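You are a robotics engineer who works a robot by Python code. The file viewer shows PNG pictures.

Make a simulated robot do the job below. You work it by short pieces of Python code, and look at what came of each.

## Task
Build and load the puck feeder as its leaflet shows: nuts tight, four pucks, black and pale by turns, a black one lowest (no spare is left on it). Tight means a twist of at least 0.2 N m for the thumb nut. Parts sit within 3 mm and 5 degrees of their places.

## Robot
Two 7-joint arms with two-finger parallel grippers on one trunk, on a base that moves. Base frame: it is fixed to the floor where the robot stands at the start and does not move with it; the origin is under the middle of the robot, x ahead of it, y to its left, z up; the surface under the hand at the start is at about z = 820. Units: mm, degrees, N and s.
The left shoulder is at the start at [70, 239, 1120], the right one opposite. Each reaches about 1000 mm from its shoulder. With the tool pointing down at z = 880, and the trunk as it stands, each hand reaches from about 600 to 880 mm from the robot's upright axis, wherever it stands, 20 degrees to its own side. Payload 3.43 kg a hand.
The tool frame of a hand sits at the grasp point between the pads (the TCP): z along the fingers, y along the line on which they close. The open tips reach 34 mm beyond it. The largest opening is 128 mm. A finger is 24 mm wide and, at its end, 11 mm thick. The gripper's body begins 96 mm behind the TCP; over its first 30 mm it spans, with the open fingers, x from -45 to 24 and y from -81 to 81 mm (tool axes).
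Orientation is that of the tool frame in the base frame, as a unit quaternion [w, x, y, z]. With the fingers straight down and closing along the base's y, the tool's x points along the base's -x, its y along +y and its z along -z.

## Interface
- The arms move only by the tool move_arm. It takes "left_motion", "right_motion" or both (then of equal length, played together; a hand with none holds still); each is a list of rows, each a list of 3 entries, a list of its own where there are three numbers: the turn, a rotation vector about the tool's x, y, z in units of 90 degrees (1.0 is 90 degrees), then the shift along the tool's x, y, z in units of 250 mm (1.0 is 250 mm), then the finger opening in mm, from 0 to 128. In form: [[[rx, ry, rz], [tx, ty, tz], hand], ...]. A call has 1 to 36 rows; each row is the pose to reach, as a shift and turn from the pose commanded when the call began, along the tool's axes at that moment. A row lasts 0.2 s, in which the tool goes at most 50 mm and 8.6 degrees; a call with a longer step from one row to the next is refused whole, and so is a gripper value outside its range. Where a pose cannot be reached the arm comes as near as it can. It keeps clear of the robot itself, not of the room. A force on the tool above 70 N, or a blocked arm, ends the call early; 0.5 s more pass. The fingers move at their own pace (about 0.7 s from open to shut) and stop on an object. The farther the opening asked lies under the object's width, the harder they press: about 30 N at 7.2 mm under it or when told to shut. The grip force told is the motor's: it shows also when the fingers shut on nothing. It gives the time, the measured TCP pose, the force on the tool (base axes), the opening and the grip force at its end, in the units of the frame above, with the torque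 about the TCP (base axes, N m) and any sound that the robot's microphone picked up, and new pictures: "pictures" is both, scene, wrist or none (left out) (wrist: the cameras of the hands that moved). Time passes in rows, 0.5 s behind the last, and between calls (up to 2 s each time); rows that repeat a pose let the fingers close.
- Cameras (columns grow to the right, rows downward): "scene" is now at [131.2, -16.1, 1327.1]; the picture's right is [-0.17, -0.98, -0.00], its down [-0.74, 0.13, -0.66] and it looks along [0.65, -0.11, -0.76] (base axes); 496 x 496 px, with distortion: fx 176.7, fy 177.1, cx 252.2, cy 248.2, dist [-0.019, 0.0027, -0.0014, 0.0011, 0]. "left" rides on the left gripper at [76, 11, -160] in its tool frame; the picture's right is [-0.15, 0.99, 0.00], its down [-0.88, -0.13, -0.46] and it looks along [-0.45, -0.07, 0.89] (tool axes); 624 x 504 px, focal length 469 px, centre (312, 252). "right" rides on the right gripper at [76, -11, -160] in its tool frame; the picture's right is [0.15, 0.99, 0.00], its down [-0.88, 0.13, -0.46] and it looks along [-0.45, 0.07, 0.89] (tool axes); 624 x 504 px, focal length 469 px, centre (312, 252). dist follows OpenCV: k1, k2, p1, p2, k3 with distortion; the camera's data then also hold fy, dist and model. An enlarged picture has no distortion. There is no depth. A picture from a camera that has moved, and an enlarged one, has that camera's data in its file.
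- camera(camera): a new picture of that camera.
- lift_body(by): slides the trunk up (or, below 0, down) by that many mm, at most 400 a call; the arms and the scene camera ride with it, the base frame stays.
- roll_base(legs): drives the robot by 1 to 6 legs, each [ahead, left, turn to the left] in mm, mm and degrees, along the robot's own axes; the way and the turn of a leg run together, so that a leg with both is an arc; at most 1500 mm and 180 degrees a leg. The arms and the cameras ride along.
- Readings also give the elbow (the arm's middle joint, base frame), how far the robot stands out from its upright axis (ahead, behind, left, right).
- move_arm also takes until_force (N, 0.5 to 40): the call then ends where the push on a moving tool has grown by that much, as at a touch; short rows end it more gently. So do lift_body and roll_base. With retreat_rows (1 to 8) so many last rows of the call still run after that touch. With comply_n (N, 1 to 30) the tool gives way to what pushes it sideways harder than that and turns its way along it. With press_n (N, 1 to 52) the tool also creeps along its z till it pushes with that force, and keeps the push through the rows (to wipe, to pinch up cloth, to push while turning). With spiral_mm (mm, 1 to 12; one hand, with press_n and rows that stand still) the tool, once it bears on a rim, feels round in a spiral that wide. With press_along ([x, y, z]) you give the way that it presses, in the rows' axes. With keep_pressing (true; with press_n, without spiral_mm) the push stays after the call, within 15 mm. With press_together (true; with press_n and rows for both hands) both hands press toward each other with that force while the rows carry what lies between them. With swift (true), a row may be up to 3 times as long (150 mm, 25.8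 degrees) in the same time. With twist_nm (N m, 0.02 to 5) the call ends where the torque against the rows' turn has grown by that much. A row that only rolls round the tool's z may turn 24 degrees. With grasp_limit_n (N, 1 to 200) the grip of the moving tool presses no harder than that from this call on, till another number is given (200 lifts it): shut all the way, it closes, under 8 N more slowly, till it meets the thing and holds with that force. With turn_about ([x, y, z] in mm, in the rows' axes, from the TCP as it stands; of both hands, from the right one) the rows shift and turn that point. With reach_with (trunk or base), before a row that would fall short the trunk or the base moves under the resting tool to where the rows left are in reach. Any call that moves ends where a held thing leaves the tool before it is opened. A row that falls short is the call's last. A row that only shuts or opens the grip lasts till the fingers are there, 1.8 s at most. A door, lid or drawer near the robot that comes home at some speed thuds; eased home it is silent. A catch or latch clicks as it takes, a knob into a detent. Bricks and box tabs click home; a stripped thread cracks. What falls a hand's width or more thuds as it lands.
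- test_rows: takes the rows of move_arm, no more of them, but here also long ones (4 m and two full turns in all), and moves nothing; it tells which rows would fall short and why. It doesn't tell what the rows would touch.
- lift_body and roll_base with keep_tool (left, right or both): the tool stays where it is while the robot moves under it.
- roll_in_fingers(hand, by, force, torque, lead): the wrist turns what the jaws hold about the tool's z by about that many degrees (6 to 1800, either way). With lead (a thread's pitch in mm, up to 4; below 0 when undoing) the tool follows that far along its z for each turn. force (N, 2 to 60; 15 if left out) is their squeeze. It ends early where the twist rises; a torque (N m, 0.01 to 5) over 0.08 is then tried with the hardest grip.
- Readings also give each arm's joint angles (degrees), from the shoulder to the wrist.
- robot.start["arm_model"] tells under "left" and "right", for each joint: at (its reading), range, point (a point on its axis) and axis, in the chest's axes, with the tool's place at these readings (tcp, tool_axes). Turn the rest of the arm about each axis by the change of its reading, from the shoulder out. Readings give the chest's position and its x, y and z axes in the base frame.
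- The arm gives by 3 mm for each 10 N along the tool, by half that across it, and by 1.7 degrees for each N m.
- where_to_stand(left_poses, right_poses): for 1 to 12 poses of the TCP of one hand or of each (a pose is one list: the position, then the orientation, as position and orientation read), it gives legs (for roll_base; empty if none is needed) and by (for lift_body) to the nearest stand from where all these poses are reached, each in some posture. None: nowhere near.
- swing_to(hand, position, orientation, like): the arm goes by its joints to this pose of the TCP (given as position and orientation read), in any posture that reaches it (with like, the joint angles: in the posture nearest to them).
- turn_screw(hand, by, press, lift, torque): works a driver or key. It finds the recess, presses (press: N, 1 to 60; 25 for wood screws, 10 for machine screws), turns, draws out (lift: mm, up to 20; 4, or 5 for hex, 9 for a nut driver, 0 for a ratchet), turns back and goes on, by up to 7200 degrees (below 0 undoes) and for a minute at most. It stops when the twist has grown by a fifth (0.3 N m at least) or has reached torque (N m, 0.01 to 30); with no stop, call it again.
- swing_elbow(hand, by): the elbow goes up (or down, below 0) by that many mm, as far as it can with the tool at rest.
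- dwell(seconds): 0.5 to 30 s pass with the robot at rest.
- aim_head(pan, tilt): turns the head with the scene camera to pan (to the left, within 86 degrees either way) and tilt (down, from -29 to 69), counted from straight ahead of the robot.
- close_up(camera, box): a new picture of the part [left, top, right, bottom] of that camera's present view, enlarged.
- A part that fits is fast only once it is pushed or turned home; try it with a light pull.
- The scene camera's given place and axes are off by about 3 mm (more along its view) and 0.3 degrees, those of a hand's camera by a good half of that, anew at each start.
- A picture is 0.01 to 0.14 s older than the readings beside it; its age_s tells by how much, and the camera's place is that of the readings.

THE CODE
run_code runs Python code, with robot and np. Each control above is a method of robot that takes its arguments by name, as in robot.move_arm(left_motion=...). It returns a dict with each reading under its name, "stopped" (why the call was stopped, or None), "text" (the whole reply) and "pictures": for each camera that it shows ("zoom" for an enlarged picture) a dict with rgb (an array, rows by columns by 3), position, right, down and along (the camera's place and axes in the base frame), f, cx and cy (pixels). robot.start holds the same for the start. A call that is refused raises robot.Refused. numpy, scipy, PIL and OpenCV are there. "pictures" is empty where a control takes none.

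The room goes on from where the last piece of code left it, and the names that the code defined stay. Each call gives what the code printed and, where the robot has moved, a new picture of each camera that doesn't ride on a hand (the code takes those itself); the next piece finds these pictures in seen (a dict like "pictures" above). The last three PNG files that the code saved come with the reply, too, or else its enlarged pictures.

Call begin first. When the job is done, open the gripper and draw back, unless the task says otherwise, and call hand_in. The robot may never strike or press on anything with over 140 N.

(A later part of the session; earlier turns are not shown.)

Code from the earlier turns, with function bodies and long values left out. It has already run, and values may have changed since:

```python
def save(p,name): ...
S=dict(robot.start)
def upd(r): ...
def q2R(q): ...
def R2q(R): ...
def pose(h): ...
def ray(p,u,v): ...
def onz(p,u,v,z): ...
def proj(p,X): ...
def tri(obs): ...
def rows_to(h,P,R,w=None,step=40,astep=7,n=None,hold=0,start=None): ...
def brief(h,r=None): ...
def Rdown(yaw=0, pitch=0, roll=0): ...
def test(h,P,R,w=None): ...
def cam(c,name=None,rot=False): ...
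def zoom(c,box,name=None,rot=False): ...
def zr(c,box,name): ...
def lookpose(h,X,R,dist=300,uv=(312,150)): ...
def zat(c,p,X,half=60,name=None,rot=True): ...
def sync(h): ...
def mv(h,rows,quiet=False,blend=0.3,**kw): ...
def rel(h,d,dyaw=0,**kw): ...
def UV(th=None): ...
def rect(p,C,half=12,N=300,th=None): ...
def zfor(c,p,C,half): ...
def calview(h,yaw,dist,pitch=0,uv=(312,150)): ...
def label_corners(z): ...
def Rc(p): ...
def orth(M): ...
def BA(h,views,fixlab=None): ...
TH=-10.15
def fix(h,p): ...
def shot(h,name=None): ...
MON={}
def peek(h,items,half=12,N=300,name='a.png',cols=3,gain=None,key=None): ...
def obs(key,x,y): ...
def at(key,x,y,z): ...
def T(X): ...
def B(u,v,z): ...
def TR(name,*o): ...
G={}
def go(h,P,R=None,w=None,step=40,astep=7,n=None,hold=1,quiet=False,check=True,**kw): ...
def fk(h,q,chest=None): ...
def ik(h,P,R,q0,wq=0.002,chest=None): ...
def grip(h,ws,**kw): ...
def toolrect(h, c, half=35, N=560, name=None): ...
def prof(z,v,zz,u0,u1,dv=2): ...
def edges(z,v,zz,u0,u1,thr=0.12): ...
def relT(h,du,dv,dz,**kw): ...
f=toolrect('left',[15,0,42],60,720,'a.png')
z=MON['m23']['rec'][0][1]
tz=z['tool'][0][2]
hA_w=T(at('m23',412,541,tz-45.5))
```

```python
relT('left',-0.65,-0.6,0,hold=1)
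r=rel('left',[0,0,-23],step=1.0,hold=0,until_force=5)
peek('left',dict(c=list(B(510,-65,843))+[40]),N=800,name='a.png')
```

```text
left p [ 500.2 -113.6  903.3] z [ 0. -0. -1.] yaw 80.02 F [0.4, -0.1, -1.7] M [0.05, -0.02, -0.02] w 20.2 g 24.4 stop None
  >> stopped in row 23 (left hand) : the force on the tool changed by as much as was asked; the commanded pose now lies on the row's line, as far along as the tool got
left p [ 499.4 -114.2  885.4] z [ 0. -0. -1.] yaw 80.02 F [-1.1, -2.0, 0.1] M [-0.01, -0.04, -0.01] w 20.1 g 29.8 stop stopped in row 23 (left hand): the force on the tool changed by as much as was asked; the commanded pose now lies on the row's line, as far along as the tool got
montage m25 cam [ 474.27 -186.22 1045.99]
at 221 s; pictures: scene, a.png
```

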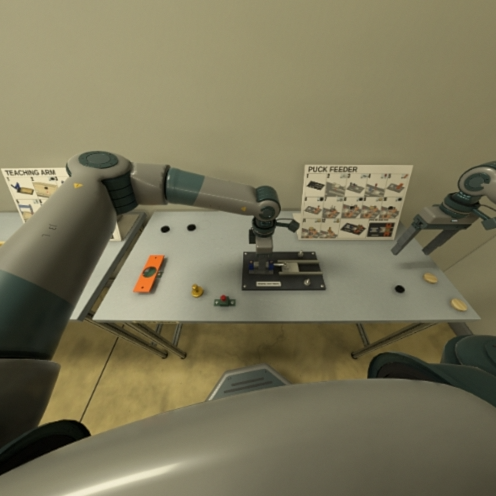

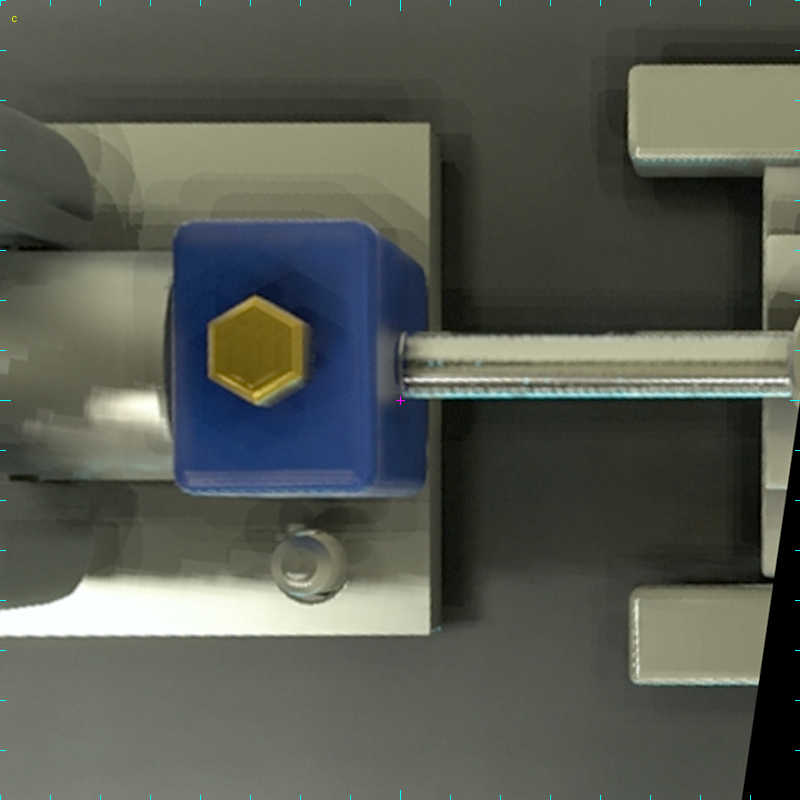

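```python
grip('left',[23,28,34,40])
rel('left',[0,0,55],step=12)
go('left',B(524,-40,945),w=100,hold=3)
peek('left',dict(eye=list(B(513.2,-111.3,858))+[14],dowF=list(B(532,11,845))+[20]),N=500,name='a.png'); shot('left','b.png');
```

```text
left p [ 499.8 -114.3  885.4] z [-0.  0. -1.] yaw 80.02 F [-0.3, 0.6, -0.8] M [-0.06, 0.02, 0.01] w 40.3 g 0.2 stop None
left p [ 501.7 -113.7  941.5] z [-0. -0. -1.] yaw 80.02 F [0.7, 0.9, 0.5] M [-0.02, 0.0, 0.02] w 40.3 g 0.0 stop None
left p [ 509.  -131.2  946.6] z [ 0.01  0.   -1.  ] yaw 79.86 F [0.1, -0.7, 0.5] M [0.01, -0.01, 0.03] w 100.3 g 0.0 stop None
montage m26 cam [ 483.21 -203.39 1106.14]
at 225 s; pictures: scene, a.png, b.png
```

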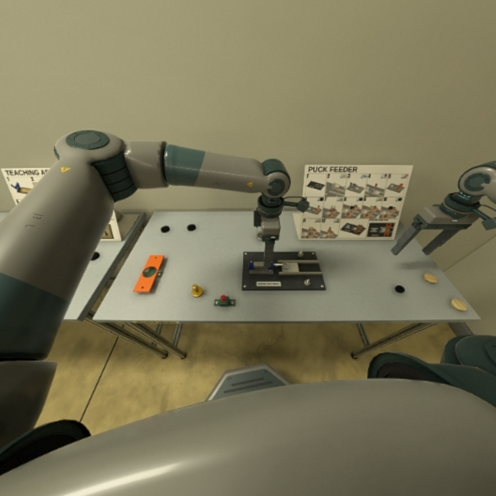

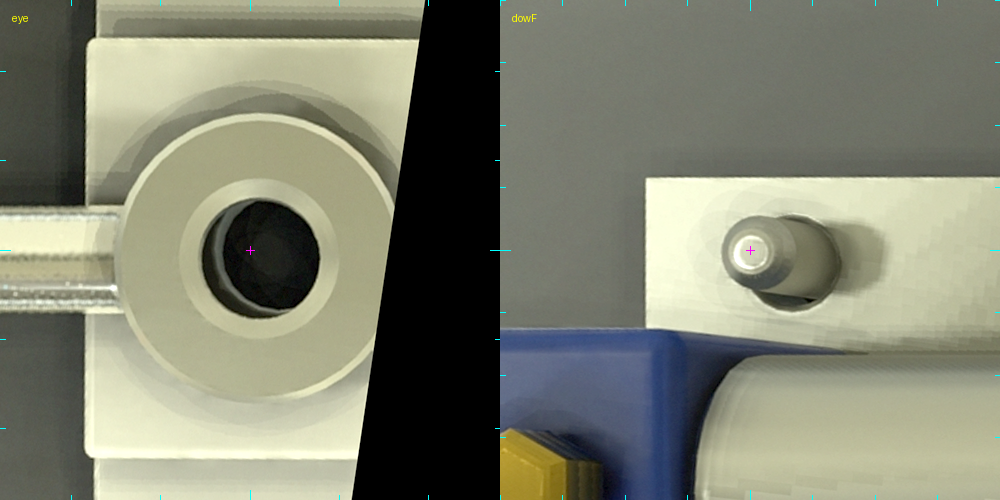

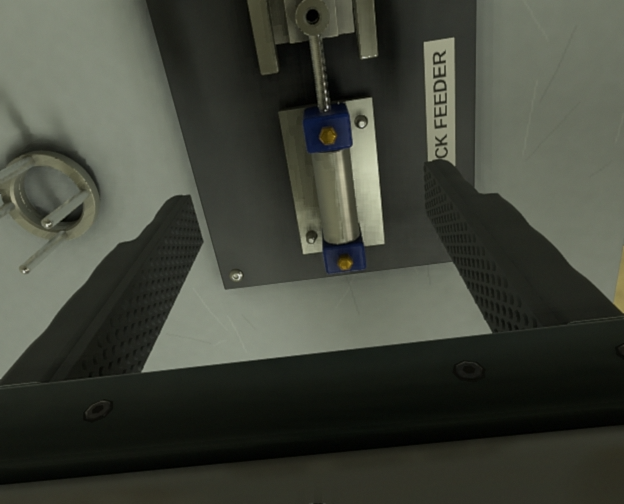

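```python
G['eye']=at('m26',260,258,866); print(T(G['eye']))
go('left',B(450,30,960),Rdown(79.9),w=40)
go('left',B(382,101.3,925),w=40,hold=3); print(S['left_joint angles'])
peek('left',dict(pin=list(B(382,101.3,864.5))+[25]),N=600,name='a.png')
```

```text
[ 512.71 -111.96  866.  ]
left p [450.8 -51.2 959.6] z [-0. -0. -1.] yaw 79.93 F [0.2, -0.5, -0.6] M [-0.01, 0.0, 0.02] w 40.1 g 0.1 stop None
left p [395.8  32.1 924.4] z [-0.  0. -1.] yaw 80.02 F [-0.6, 0.0, -0.9] M [-0.02, -0.04, -0.01] w 40.1 g 0.0 stop None
[99.7, 19.3, -104.4, 131.7, -90.6, 75.5, 11.4]
montage m27 cam [ 370.5   -39.6  1084.87]
at 227 s; pictures: scene, a.png
```

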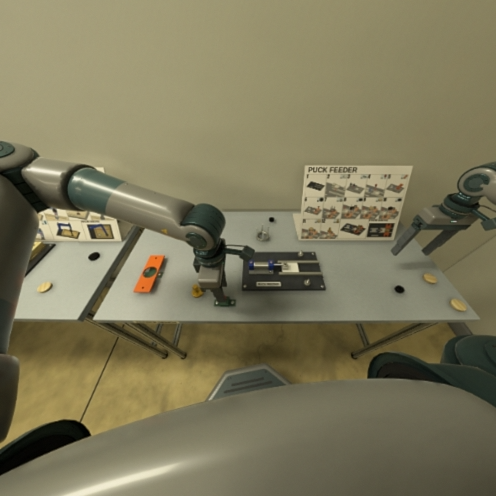

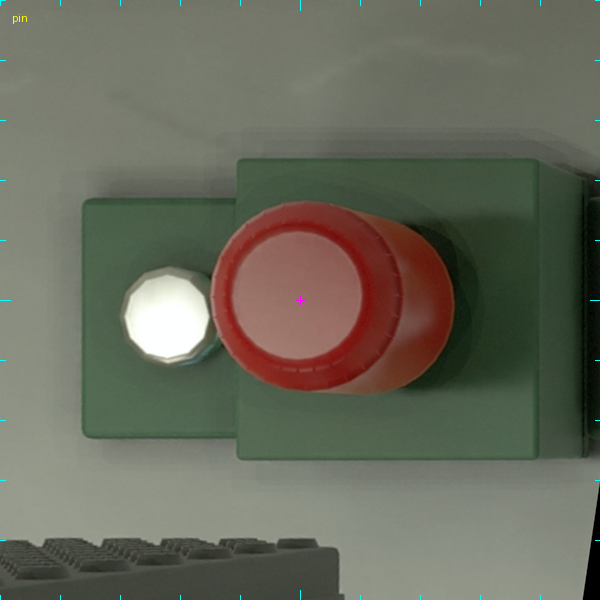

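```python
pt=at('m27',296,295,864.5); print(T(pt))
go('left',[pt[0],pt[1],884],w=34,step=8,hold=2)
f=toolrect('left',[4,0,19.5],25,600,'a.png')
```

```text
[382.42 101.63 864.5 ]
left p [394.1  32.2 885.2] z [-0.  0. -1.] yaw 80.02 F [0.1, -0.4, -0.3] M [0.02, 0.02, -0.01] w 34.2 g 0.0 stop None
at 229 s; pictures: scene, a.png
```

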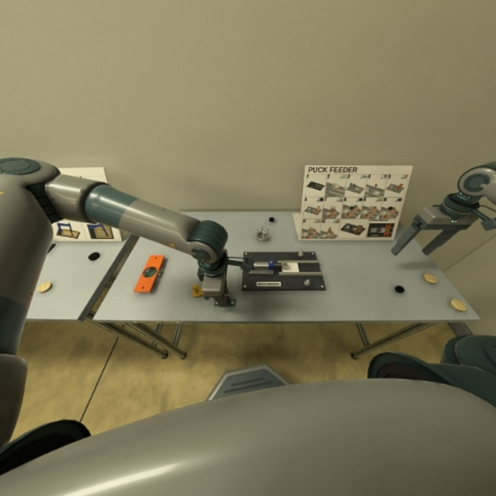

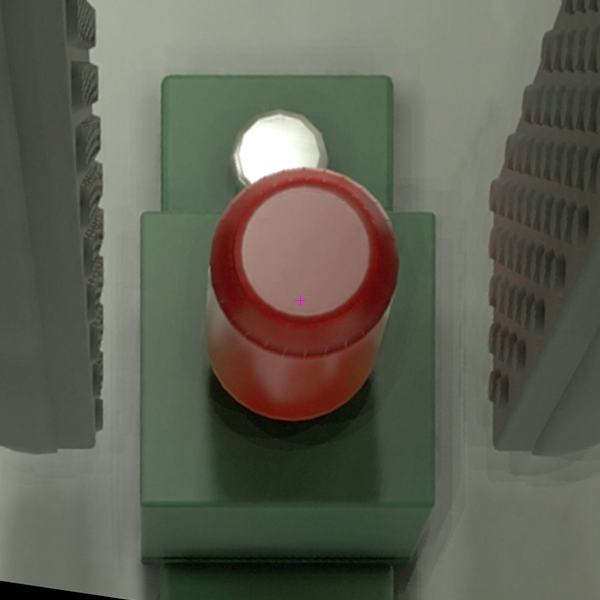

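```python
grip('left',[25,19,8,8])
rel('left',[0,0,30],step=4,hold=0)
rel('left',[0,0,25],step=12)
f=toolrect('left',[2,0,45],25,600,'a.png')
sc=cam('scene'); zat('scene',sc,pose('left')[0]+[0,0,-35],42,'b.png',rot=False);
```

```text
left p [393.7  34.3 885.2] z [-0.01  0.   -1.  ] yaw 80.02 F [-0.2, 0.2, -0.2] M [-0.02, 0.02, -0.01] w 14.7 g 18.8 stop None
left p [393.8  32.6 914.2] z [-0. -0. -1.] yaw 79.93 F [0.3, -0.1, -0.9] M [0.02, -0.03, 0.03] w 14.7 g 18.8 stop None
left p [394.3  34.9 939.3] z [-0. -0. -1.] yaw 79.93 F [-0.9, -0.6, -0.9] M [-0.02, 0.0, 0.0] w 14.7 g 18.7 stop None
at 234 s; pictures: scene, a.png, b.png
```

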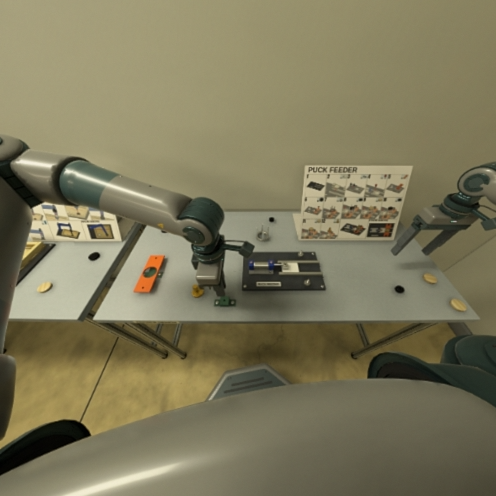

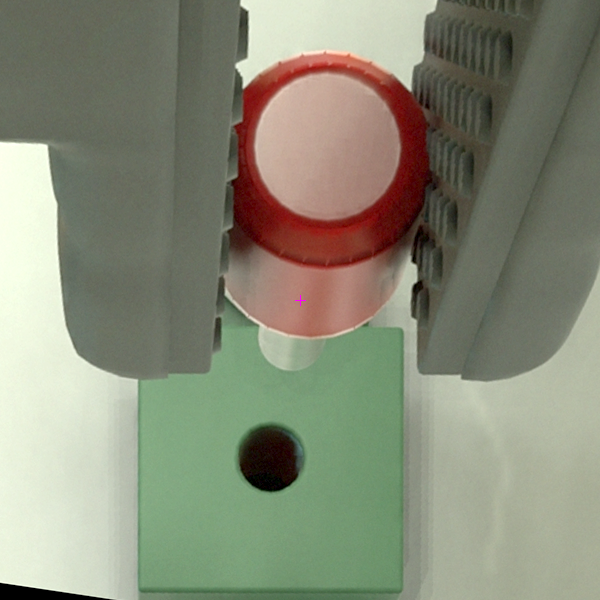

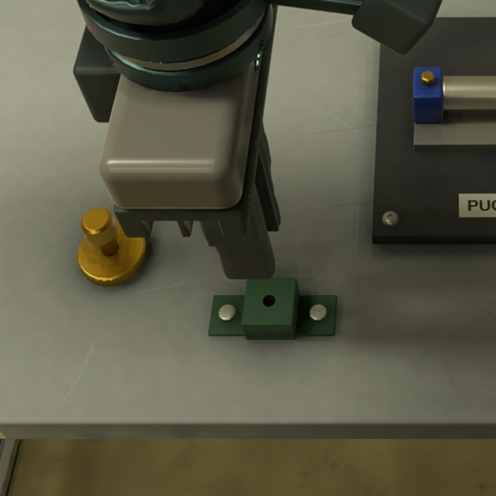

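```python
print(f(291,339,60),f(328,146,20))
rel('left',[0,0,30])
go('left',B(512.9,-111.9,965),Rdown(79.9),step=30)
go('left',B(512.9,-111.9,934),step=8,hold=3)
f=toolrect('left',[2,0,66],16,640,'a.png')
```

```text
[ 0.15 -0.07 60.  ] [-0.38 -0.59 20.  ]
left p [394.6  33.  967.7] z [-0. -0. -1.] yaw 79.93 F [0.1, 0.4, -0.5] M [0.01, -0.01, 0.01] w 14.7 g 18.2 stop None
left p [ 483.5 -198.3  965.6] z [ 0. -0. -1.] yaw 79.93 F [0.2, -0.5, -0.4] M [-0.05, -0.02, 0.0] w 14.7 g 18.7 stop None
left p [ 484.6 -201.3  934.3] z [-0. -0. -1.] yaw 79.93 F [-0.2, 0.4, 0.8] M [0.0, 0.01, 0.0] w 14.7 g 19.0 stop None
at 239 s; pictures: scene, a.png
```

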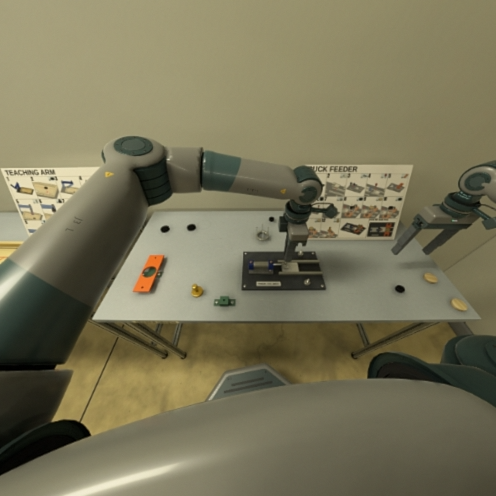

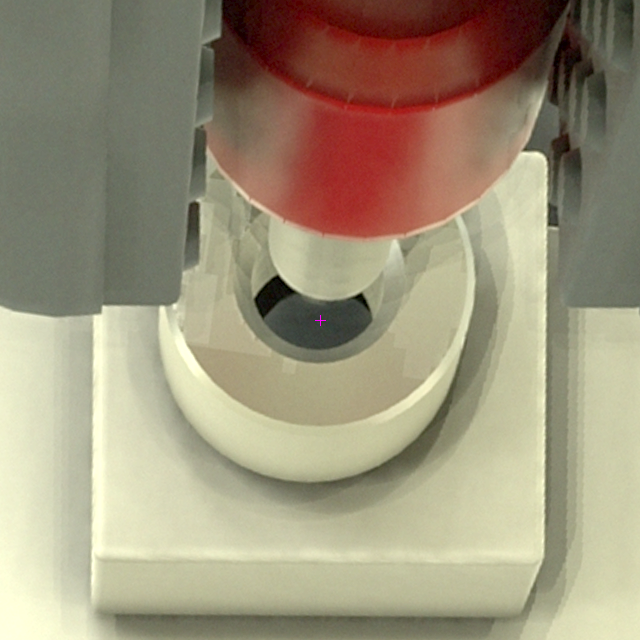

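```python
relT('left',0,1.0,-5,step=3,hold=2)
f=toolrect('left',[2,0,63],16,640,'a.png')
r=rel('left',[0,0,-32],step=1.0,hold=0,until_force=5)
f=toolrect('left',[4,0,40],20,640,'b.png')
```

```text
left p [ 484.1 -198.8  928.4] z [ 0. -0. -1.] yaw 79.93 F [-0.4, -0.1, -0.8] M [0.0, 0.02, 0.0] w 14.7 g 19.2 stop None
  >> stopped in row 33 (left hand) : the force on the tool changed by as much as was asked; the commanded pose now lies on the row's line, as far along as the tool got
left p [ 484.8 -200.3  900.3] z [-0. -0. -1.] yaw 79.93 F [0.5, 0.2, 2.1] M [0.01, -0.02, -0.02] w 14.7 g 18.5 stop stopped in row 33 (left hand): the force on the tool changed by as much as was asked; the commanded pose now lies on the row's line, as far along as the tool got
at 247 s; pictures: scene, a.png, b.png
```

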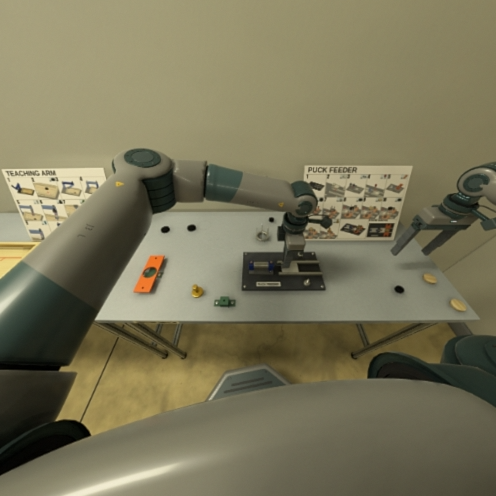

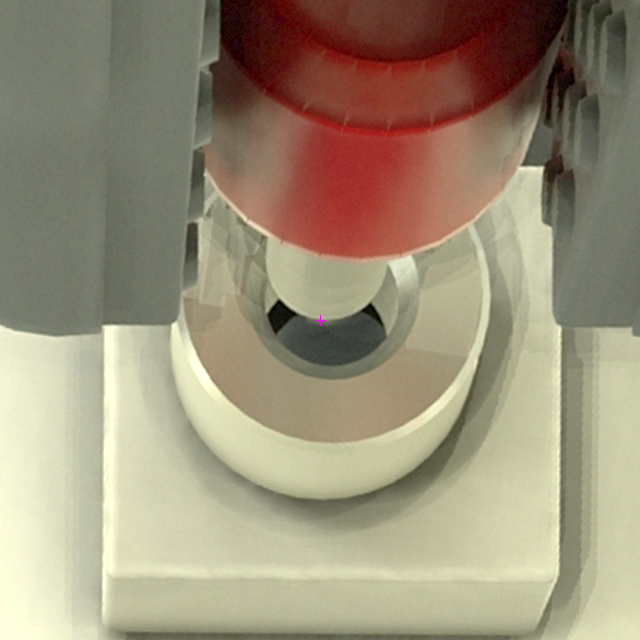

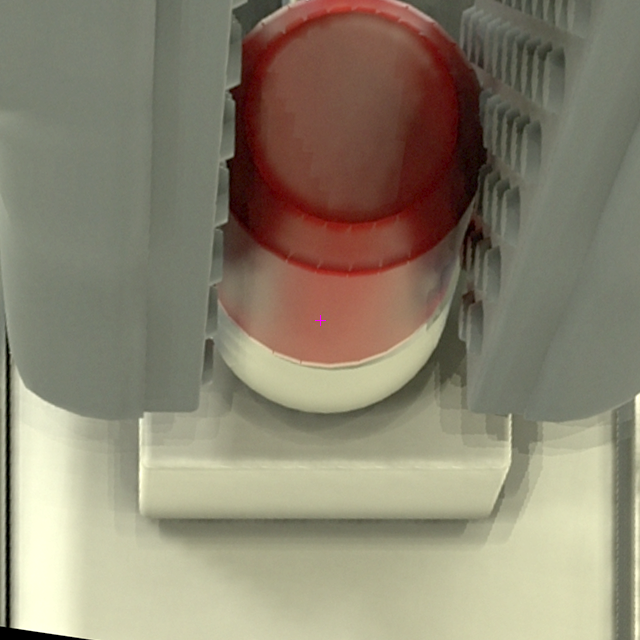

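```python
grip('left',[18,24,32,36])
rel('left',[0,0,50],step=12)
R=Rdown(-1.6,18); go('left',lookpose('left',B(513,-100,860),R,300,(312,240)),R,w=110,hold=2)
p=shot('left','b.png'); zat('left',p,B(513,-100,858),70,'a.png');
```

```text
left p [ 484.6 -200.3  900. ] z [-0.  0. -1.] yaw 80.02 F [0.4, 0.2, 1.0] M [-0.01, 0.0, -0.01] w 35.7 g 0.1 stop None
left p [ 484.3 -200.2  950.1] z [-0.  0. -1.] yaw 80.02 F [0.1, 0.0, 0.4] M [0.0, 0.02, 0.01] w 35.7 g 0.1 stop None
left p [ 403.6 -179.2  948.5] z [ 0.31 -0.01 -0.95] yaw -1.63 F [0.1, 0.6, 0.4] M [0.01, -0.01, -0.02] w 109.3 g 0.0 stop None
at 253 s; pictures: scene, b.png, a.png
```

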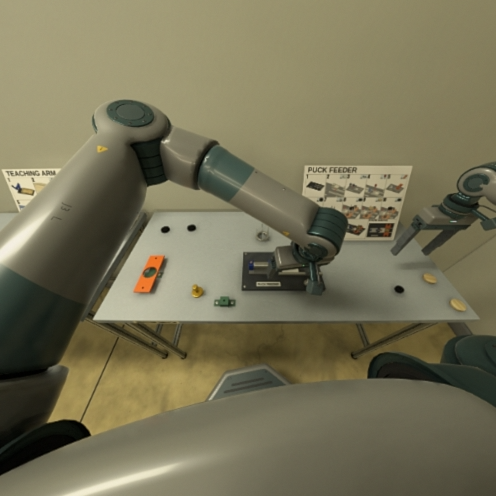

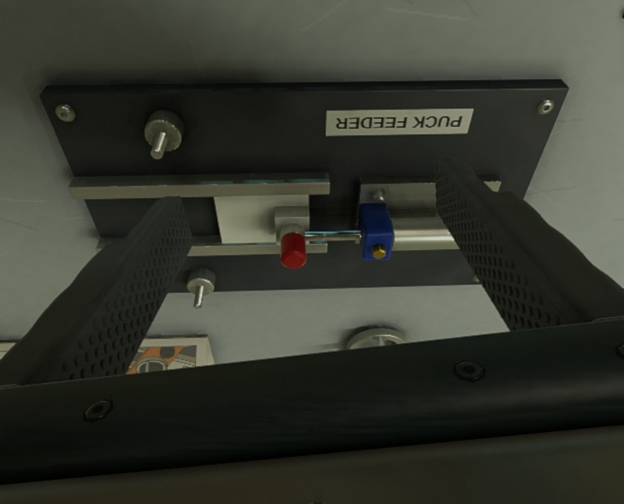

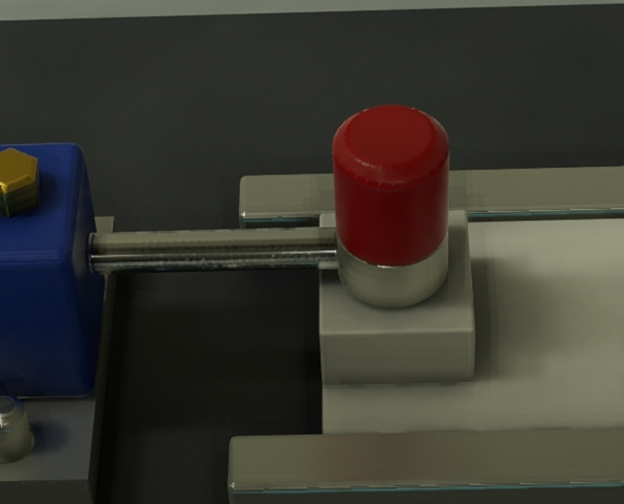

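```python
go('left',B(480,100,990),Rdown(TH),w=80)
go('left',B(490.9,393.2,930),Rdown(TH),w=80,hold=3); print(S['left_joint angles'])
peek('left',dict(br=list(B(491,393.2,840))+[85]),N=850,name='a.png')
```

```text
left p [490.2  16.1 990.4] z [-0. -0. -1.] yaw -10.21 F [0.7, -0.5, 0.4] M [0.01, -0.01, -0.02] w 79.6 g 0.1 stop None
left p [553.1 300.5 930.3] z [-0. -0. -1.] yaw -10.21 F [0.0, -0.3, 0.3] M [0.04, -0.02, -0.01] w 79.6 g 0.1 stop None
[100.5, 53.6, -107.3, 112.6, -87.5, 79.4, -132.4]
montage m28 cam [ 481.66  325.98 1090.14]
at 257 s; pictures: scene, a.png
```

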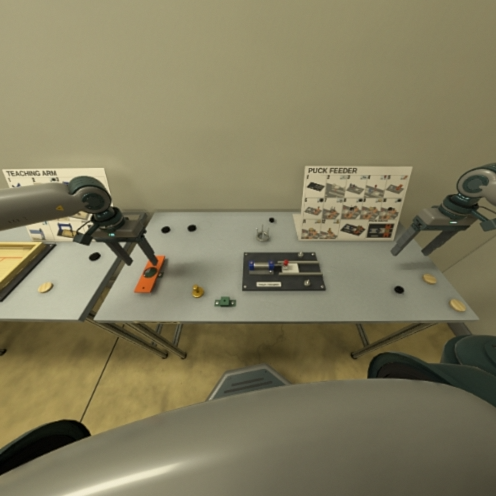

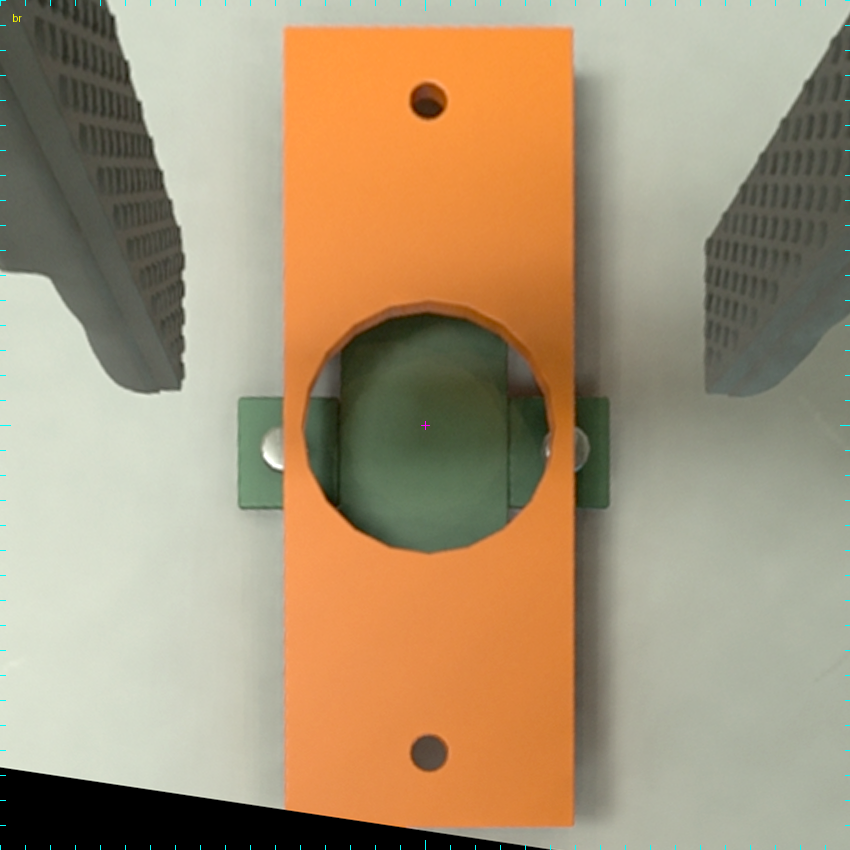

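```python
c=(at('m28',428,100.5,840)+at('m28',429,752.5,840))/2; print(T(c))
go('left',[c[0],c[1],885],Rdown(TH+0.09),w=74,step=15,hold=0)
go('left',[c[0],c[1],867],w=74,step=6,hold=3)
f=toolrect('left',[0,0,27],85,850,'a.png')
```

```text
[490.7 392.5 840. ]
left p [553.7 300.5 884.5] z [-0.  0. -1.] yaw -10.21 F [-0.2, -0.4, -0.6] M [0.02, 0.02, 0.02] w 73.7 g 0.1 stop None
left p [552.2 298.9 867.7] z [-0.  0. -1.] yaw -10.33 F [0.3, -0.6, 0.5] M [-0.01, 0.03, -0.01] w 73.7 g 0.0 stop None
at 260 s; pictures: scene, a.png
```

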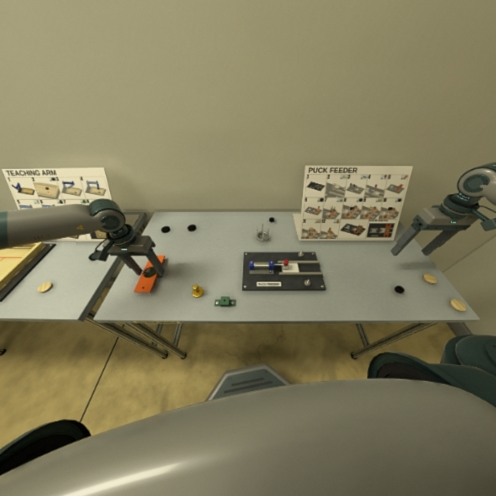

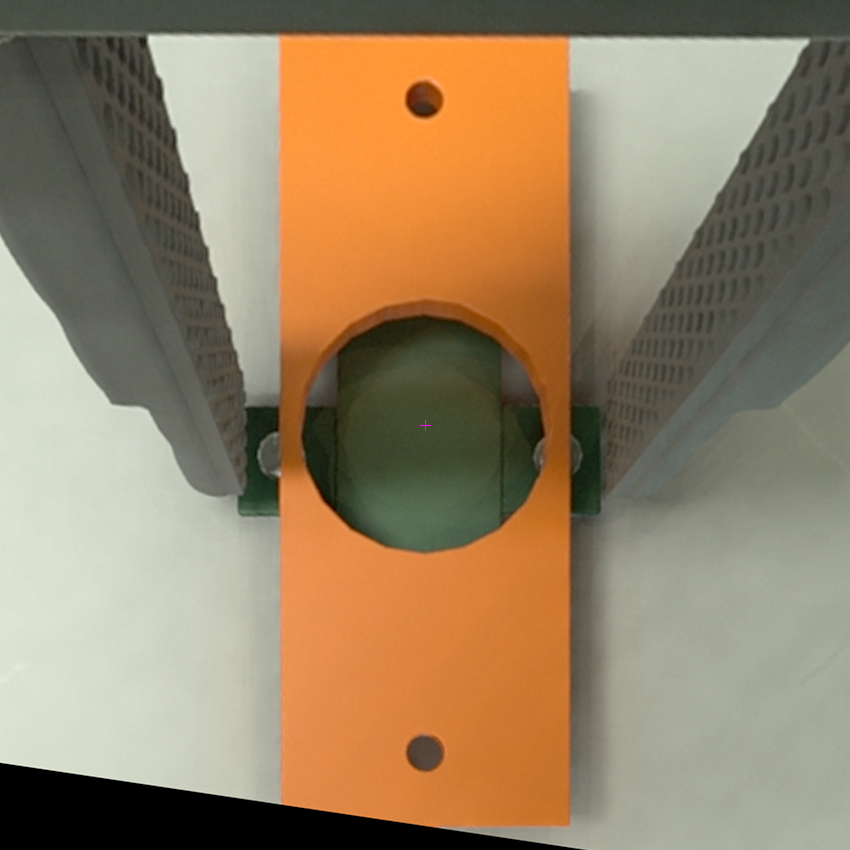

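```python
grip('left',[66,61,56,50,50])
rel('left',[0,0,20],step=6)
f=toolrect('left',[0,0,27],85,850,'a.png')
r=upd(robot.dwell(seconds=0.6)); print(S['left_mean force'])
```

```text
left p [552.6 299.9 865.8] z [ 0. -0. -1.] yaw -10.21 F [0.6, 0.5, -0.4] M [0.0, -0.04, 0.01] w 57.3 g 29.5 stop None
left p [552.3 300.  886.7] z [ 0. -0. -1.] yaw -10.21 F [0.4, 0.1, -0.3] M [0.02, -0.02, 0.0] w 57.3 g 29.9 stop None
[0.18, -0.26, -0.64]
at 263 s; pictures: scene, a.png
```

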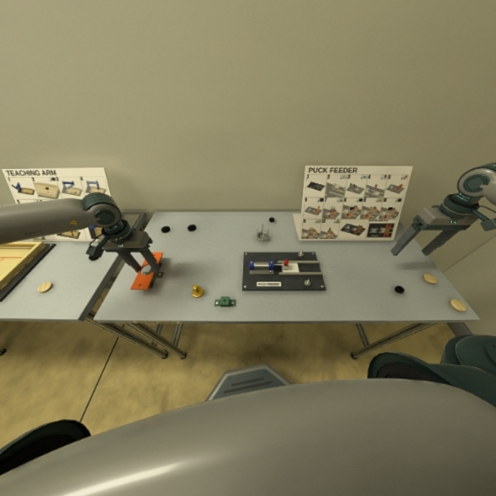

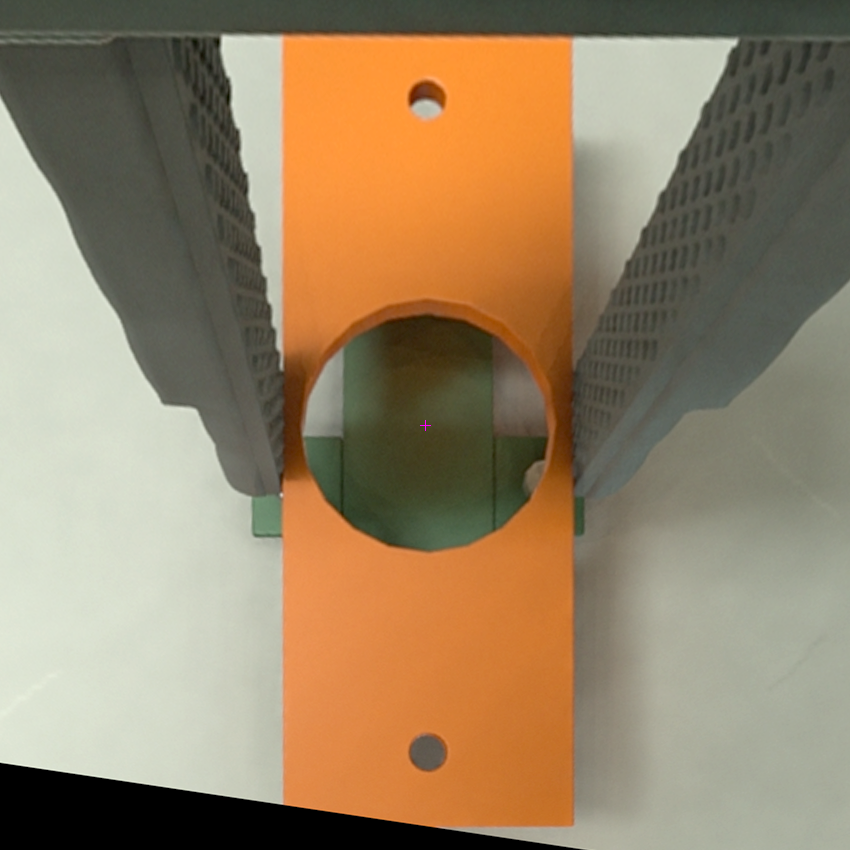

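```python
rel('left',[0,0,75],step=20)
go('left',B(513.5,-182.7,960),Rdown(TH),step=28)
go('left',B(513.5,-182.7,915),step=12,hold=0)
go('left',B(513.5,-182.7,900),step=5,hold=3); print(S['left_joint angles'])
peek('left',dict(sF=list(B(578.8,-183.2,866))+[14],sN=list(B(448.1,-183.2,866))+[14]),N=450,name='a.png'); shot('left','b.png');
```

```text
left p [552.2 299.6 959.9] z [ 0. -0. -1.] yaw -10.21 F [-0.4, 0.5, -0.4] M [0.01, -0.01, -0.01] w 57.3 g 29.2 stop None
left p [ 472.9 -271.3  959. ] z [ 0. -0. -1.] yaw -10.21 F [0.1, -0.3, 0.2] M [0.01, -0.01, -0.01] w 57.3 g 29.8 stop None
left p [ 473.2 -270.4  914.3] z [ 0.  0. -1.] yaw -10.21 F [0.3, -0.1, -0.4] M [0.01, 0.02, 0.0] w 57.3 g 29.3 stop None
left p [ 474.8 -271.   900.1] z [ 0. -0. -1.] yaw -10.21 F [0.5, -0.3, 0.4] M [-0.02, 0.03, -0.02] w 57.3 g 29.6 stop None
[94.1, -19.9, -102.6, 75.4, -83.0, 77.4, -96.0]
montage m29 cam [ 402.   -245.53 1060.02]
at 272 s; pictures: scene, a.png, b.png
```

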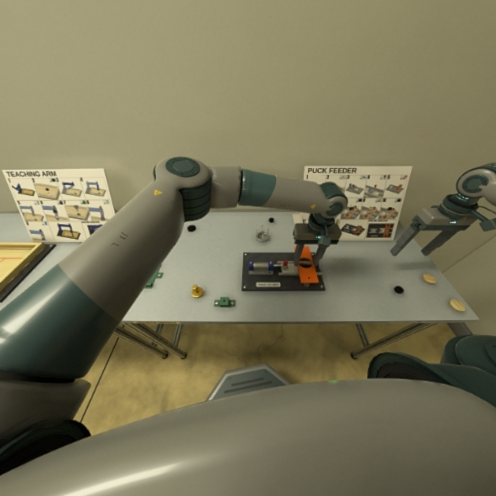

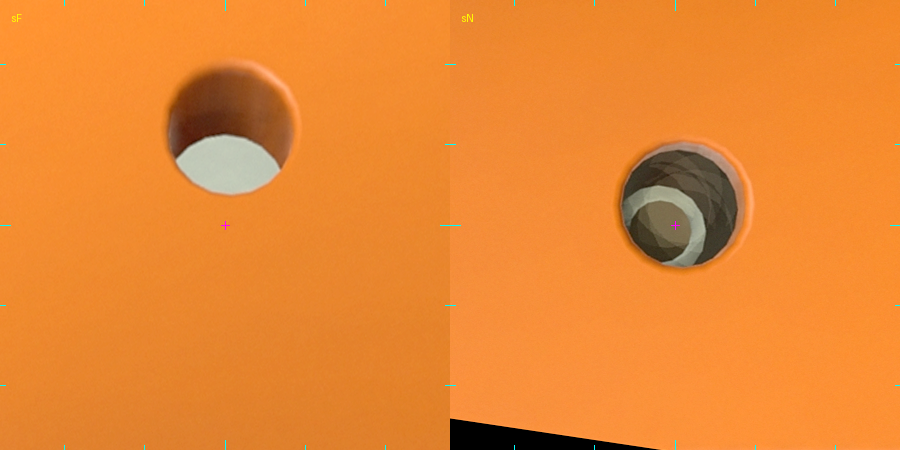

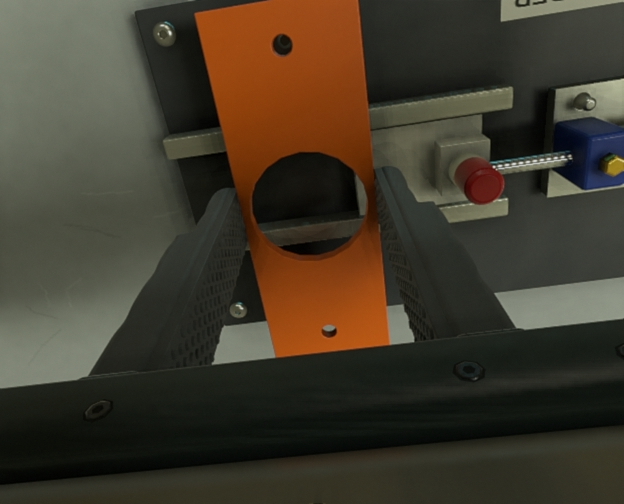

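```python
tz=MON['m29']['p']['tool'][0][2]
hN=T(at('m29',683,205,tz-26.5)); hF=T(at('m29',231,128,tz-26.5)); sN=T(at('m29',661,231,862)); print(hN,hF,sN,sN-hN)
peek('left',dict(c=list(B(480,-165,843))+[80]),N=800,name='a.png')
z=MON['m30']['rec'][0][1]
for v in(-95,-110,-125,-140,-222,-228): print(v,edges(z,v,843,476,497,0.2))
```

```text
[ 448.96 -183.22  873.25] [ 579.39 -183.1   873.25] [ 447.91 -182.57  862.  ] [ -1.05   0.65 -11.25]
montage m30 cam [ 402.   -245.53 1060.02]
-95 [(482.0, 5.2), (483.05, -1.3), (491.3, -3.6)]
-110 [(479.95, 1.0), (482.0, 4.6), (483.0, -1.0), (491.2, -3.3), (491.95, 3.9)]
-125 [(482.0, 4.3), (483.05, -1.0), (491.2, -3.1), (492.0, 3.5)]
-140 [(480.0, 0.9), (482.0, 3.7), (482.95, -0.9), (491.3, -3.2), (492.1, 3.4)]
-222 [(480.0, 2.0), (482.05, 1.6), (482.95, -1.3), (491.55, -3.2)]
-228 [(480.0, 1.8), (482.15, 2.5), (482.95, -1.3), (491.55, -3.9)]
at 272 s; pictures: a.png
```

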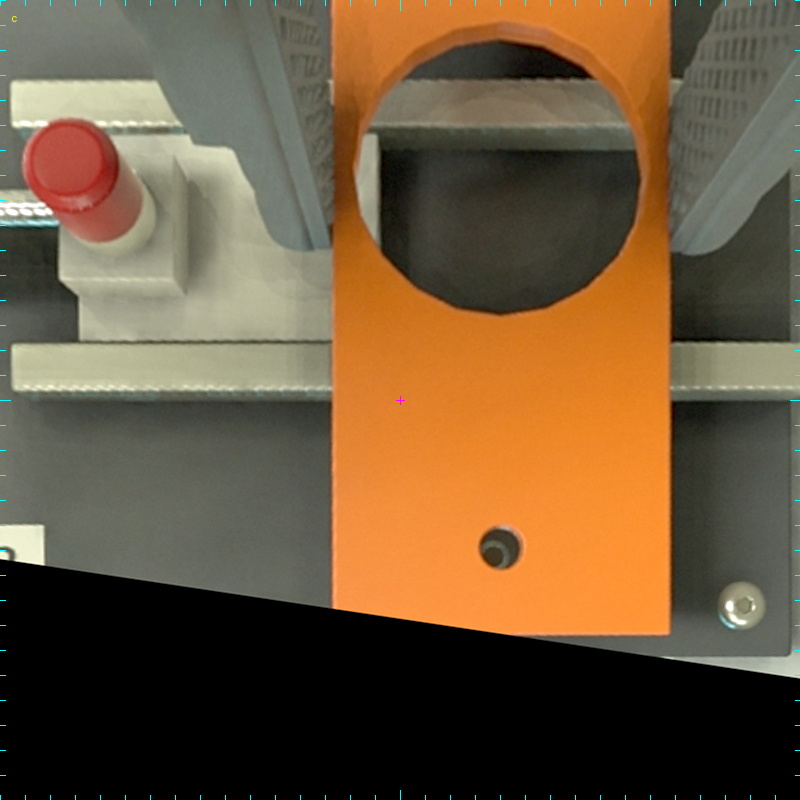

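```python
relT('left',-1.05,0.65,-3,hold=2,n=2)
peek('left',dict(sF=list(B(578.8,-183.2,866))+[14],sN=list(B(448.1,-183.2,866))+[14]),N=400,name='a.png')
r=rel('left',[0,0,-28],step=1.0,hold=0,until_force=4)
peek('left',dict(sF=list(B(578.8,-183.2,850))+[20],sN=list(B(448.1,-183.2,850))+[20]),N=400,name='b.png')
```

```text
left p [ 473.5 -270.1  897. ] z [ 0. -0. -1.] yaw -10.21 F [-0.7, -0.4, 0.0] M [0.01, -0.03, -0.02] w 57.3 g 30.5 stop None
montage m31 cam [ 400.89 -244.95 1056.75]
  >> stopped in row 25 (left hand) : the force on the tool changed by as much as was asked; the commanded pose now lies on the row's line, as far along as the tool got
left p [ 473.9 -269.2  876.7] z [ 0.    0.01 -1.  ] yaw -10.1 F [-0.3, -0.3, 1.2] M [0.03, -0.03, 0.01] w 57.3 g 29.6 stop stopped in row 25 (left hand): the force on the tool changed by as much as was asked; the commanded pose now lies on the row's line, as far along as the tool got
montage m32 cam [ 401.97 -245.33 1036.66]
at 279 s; pictures: scene, a.png, b.png
```

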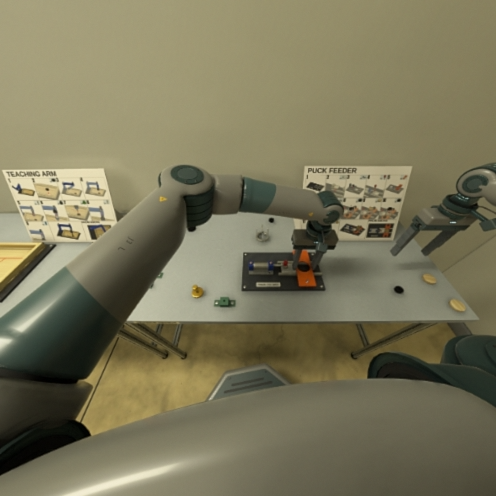

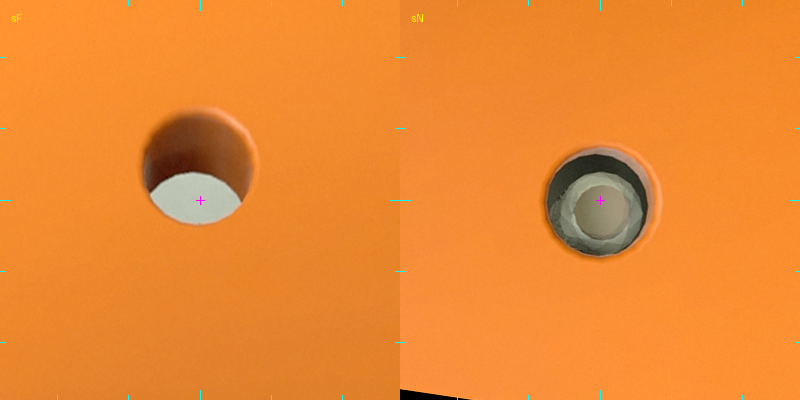

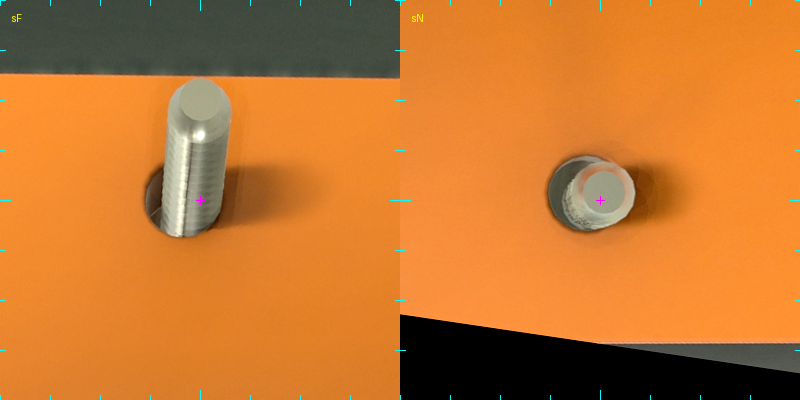

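```python
relT('left',0,-0.6,0,hold=1)
grip('left',[58,62,66,68])
rel('left',[0,0,45],step=10,hold=2)
peek('left',dict(sF=list(B(578.8,-183.2,850))+[20],sN=list(B(448.1,-183.2,850))+[20],c=list(B(513.4,-183.2,850))+[35]),N=400,name='b.png')
go('left',B(520,100,990),Rdown(TH),w=80)
```

```text
left p [ 472.5 -269.2  875.4] z [ 0.  0. -1.] yaw -10.1 F [0.1, 0.4, 4.5] M [0.17, -0.17, -0.02] w 57.3 g 29.3 stop None
left p [ 472.1 -269.4  875.6] z [ 0.  0. -1.] yaw -10.33 F [0.3, -0.3, 0.5] M [0.0, 0.02, 0.04] w 67.8 g 0.1 stop None
left p [ 474.4 -270.5  920.1] z [ 0.  0. -1.] yaw -10.33 F [0.0, -0.5, 0.6] M [-0.01, 0.0, -0.02] w 67.8 g 0.0 stop None
montage m33 cam [ 401.45 -245.58 1080.66]
left p [527.7   5.9 986.1] z [ 0. -0. -1.] yaw -10.33 F [-0.2, 0.3, -0.9] M [0.01, -0.03, -0.01] w 79.9 g 0.0 stop None
at 285 s; pictures: scene, b.png
```

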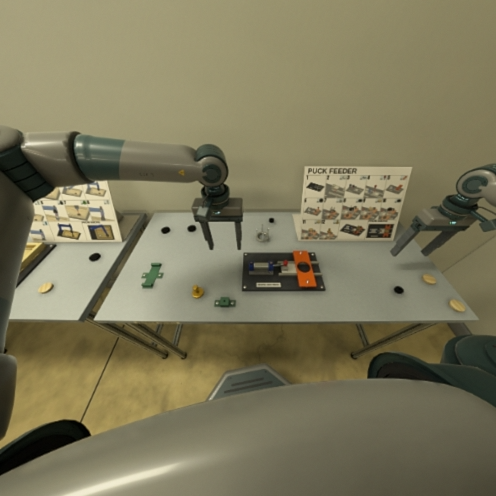

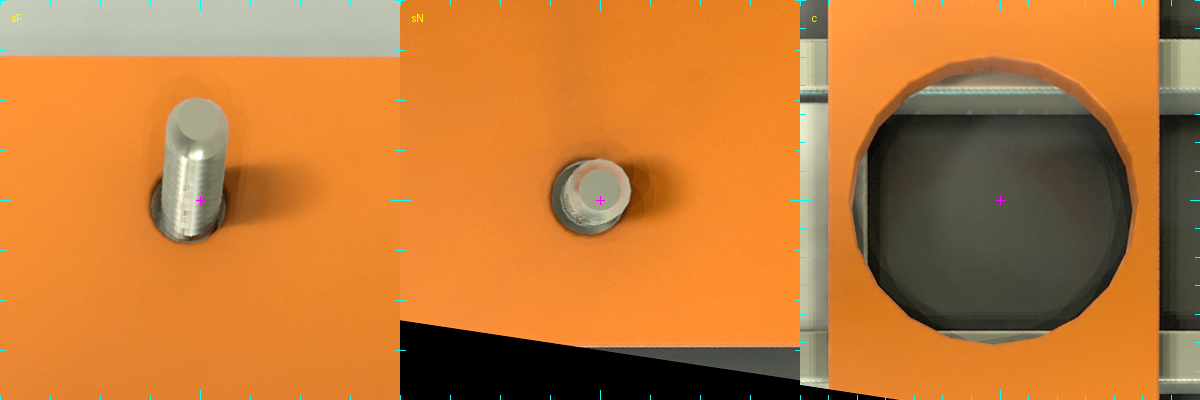

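```python
sc=cam('scene'); 
zat('scene',sc,B(426,-505,828),42,'a.png',rot=False)
r=upd(robot.lift_body(by=120,keep_tool='right')); sync('right'); sync('left'); print(S['right_joint angles'],S['chest position'])
R=Rdown(-18.6,42); P=lookpose('right',B(760,-260,955),R,330,(312,190)); print(T(P)); test('right',P,R)
```

```text
[50.8, 90.3, -70.0, 104.0, 85.4, -71.1, 24.5] [2.6, -2.6, 1307.3]
[ 635.74 -245.41 1044.16]
every row is in reach
at 287 s; pictures: scene, a.png
```

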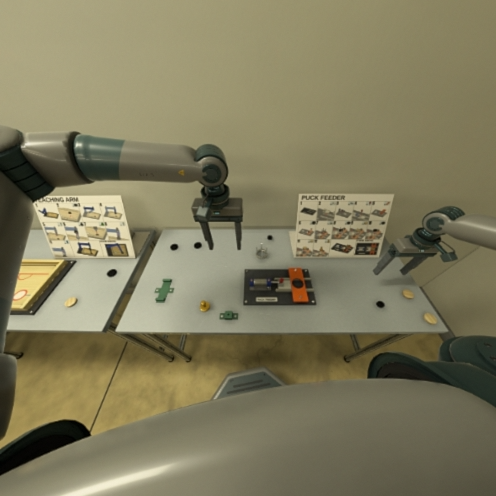

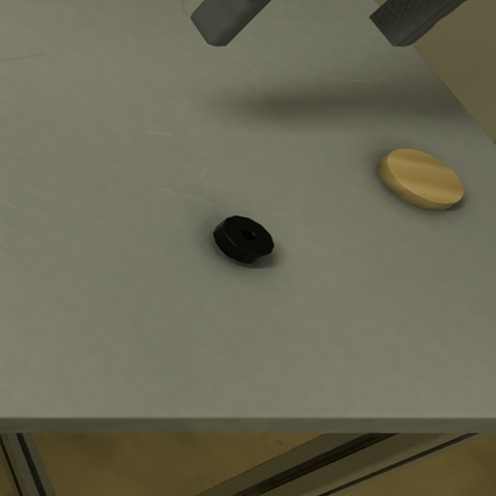

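```python
go('left',B(500,300,1050),Rdown(TH),w=80)
nut=B(426.4,-505,833)
R=Rdown(-100,30); P=lookpose('right',nut,R,260,(312,200)); print(T(P)); go('right',P,R,w=90,hold=2); print(S['right_joint angles'])
peek('right',dict(n=list(nut)+[30]),N=600,name='a.png')
R=Rdown(TH); go('right',[nut[0],nut[1],910],R,w=50,hold=3); print(S['right_joint angles'])
peek('right',dict(n=list(nut)+[30]),N=600,name='b.png')
```

```text
left p [ 543.1  206.1 1050.3] z [ 0. -0. -1.] yaw -10.33 F [-0.9, -1.2, 0.4] M [0.05, 0.03, -0.04] w 79.9 g 0.1 stop None
[ 425.18 -450.93  896.62]
right p [ 342.2 -518.8  896.4] z [-0.09 -0.49 -0.87] yaw -100.22 F [0.3, 0.7, -0.5] M [-0.03, -0.01, 0.0] w 89.5 g 0.1 stop None
[40.3, 77.3, -73.4, 130.9, 48.3, -100.7, 157.4]
montage m34 cam [ 356.24 -373.75  997.34]
right p [ 329.7 -571.8  909.3] z [-0.  0. -1.] yaw -9.87 F [-0.5, -0.5, 0.1] M [0.01, -0.03, -0.02] w 50.3 g 0.1 stop None
[36.7, 97.9, -70.8, 119.5, 77.9, -57.5, 36.3]
montage m35 cam [ 253.74 -569.57 1069.91]
at 296 s; pictures: scene, a.png, b.png
```

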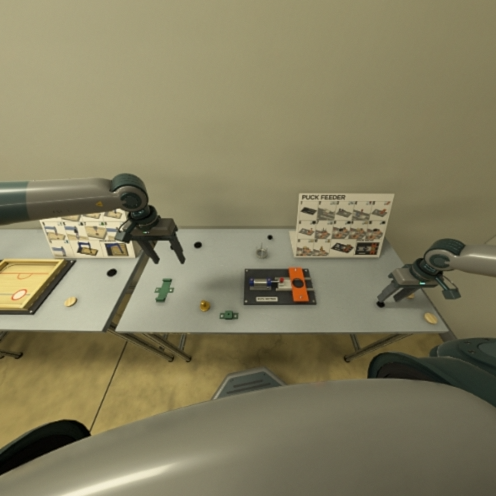

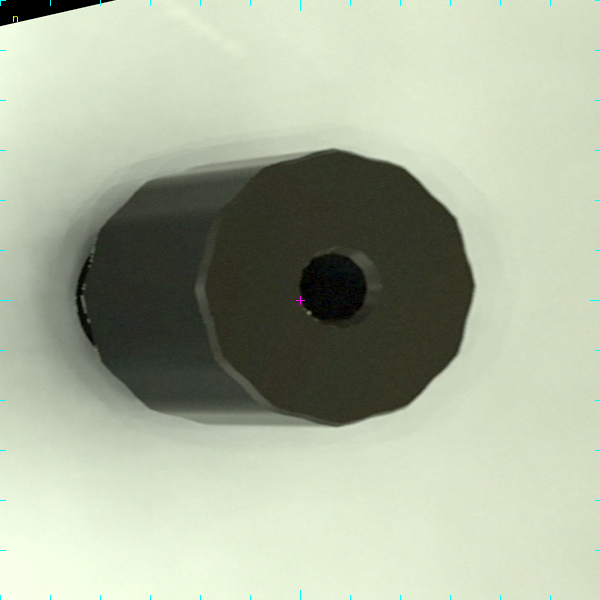

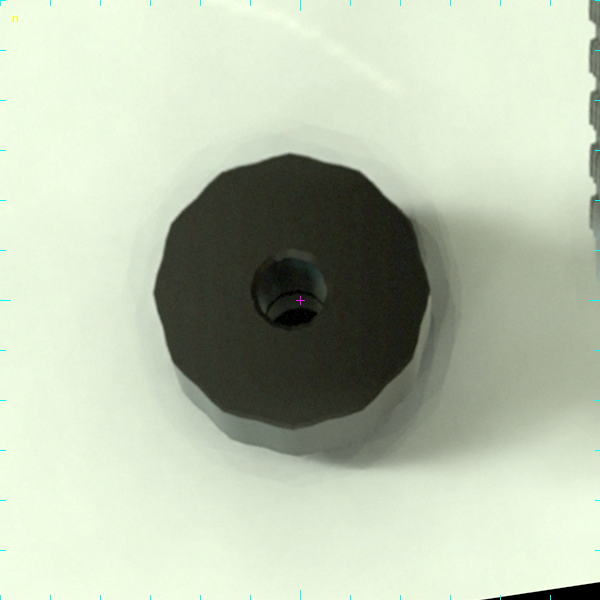

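```python
nt=TR('nut top',('m34',335,287),('m35',291,291))
print(T(at('m34',195,287,nt[2])), [ (zz,T(at('m34',84,290,zz))) for zz in (823,825,827)], T(at('m34',77,298,820)))
print(S['right_elbow'])
r=upd(robot.swing_elbow(hand='right',by=-130)); sync('right'); print(S['right_joint angles'],S['right_elbow']); brief('right')
```

```text
nut top [ 426.92 -504.36  836.08] [0.6 0.6]
[ 427.49 -490.95  836.08] [(823, array([ 428.06, -494.25,  823.  ])), (825, array([ 427.93, -492.08,  825.  ])), (827, array([ 427.8 , -489.91,  827.  ]))] [ 427.4  -496.75  820.  ]
[61.9, -668.4, 1331.8]
[127.8, 105.5, -146.1, 119.3, 72.0, -78.2, 30.4] [9.9, -658.4, 1224.4]
right p [ 331.  -573.7  910.6] z [-0.  0. -1.] yaw -9.87 F [0.2, 0.6, -0.3] M [0.0, 0.0, 0.0] w 50.3 g 0.0 stop None
at 300 s; pictures: scene
```

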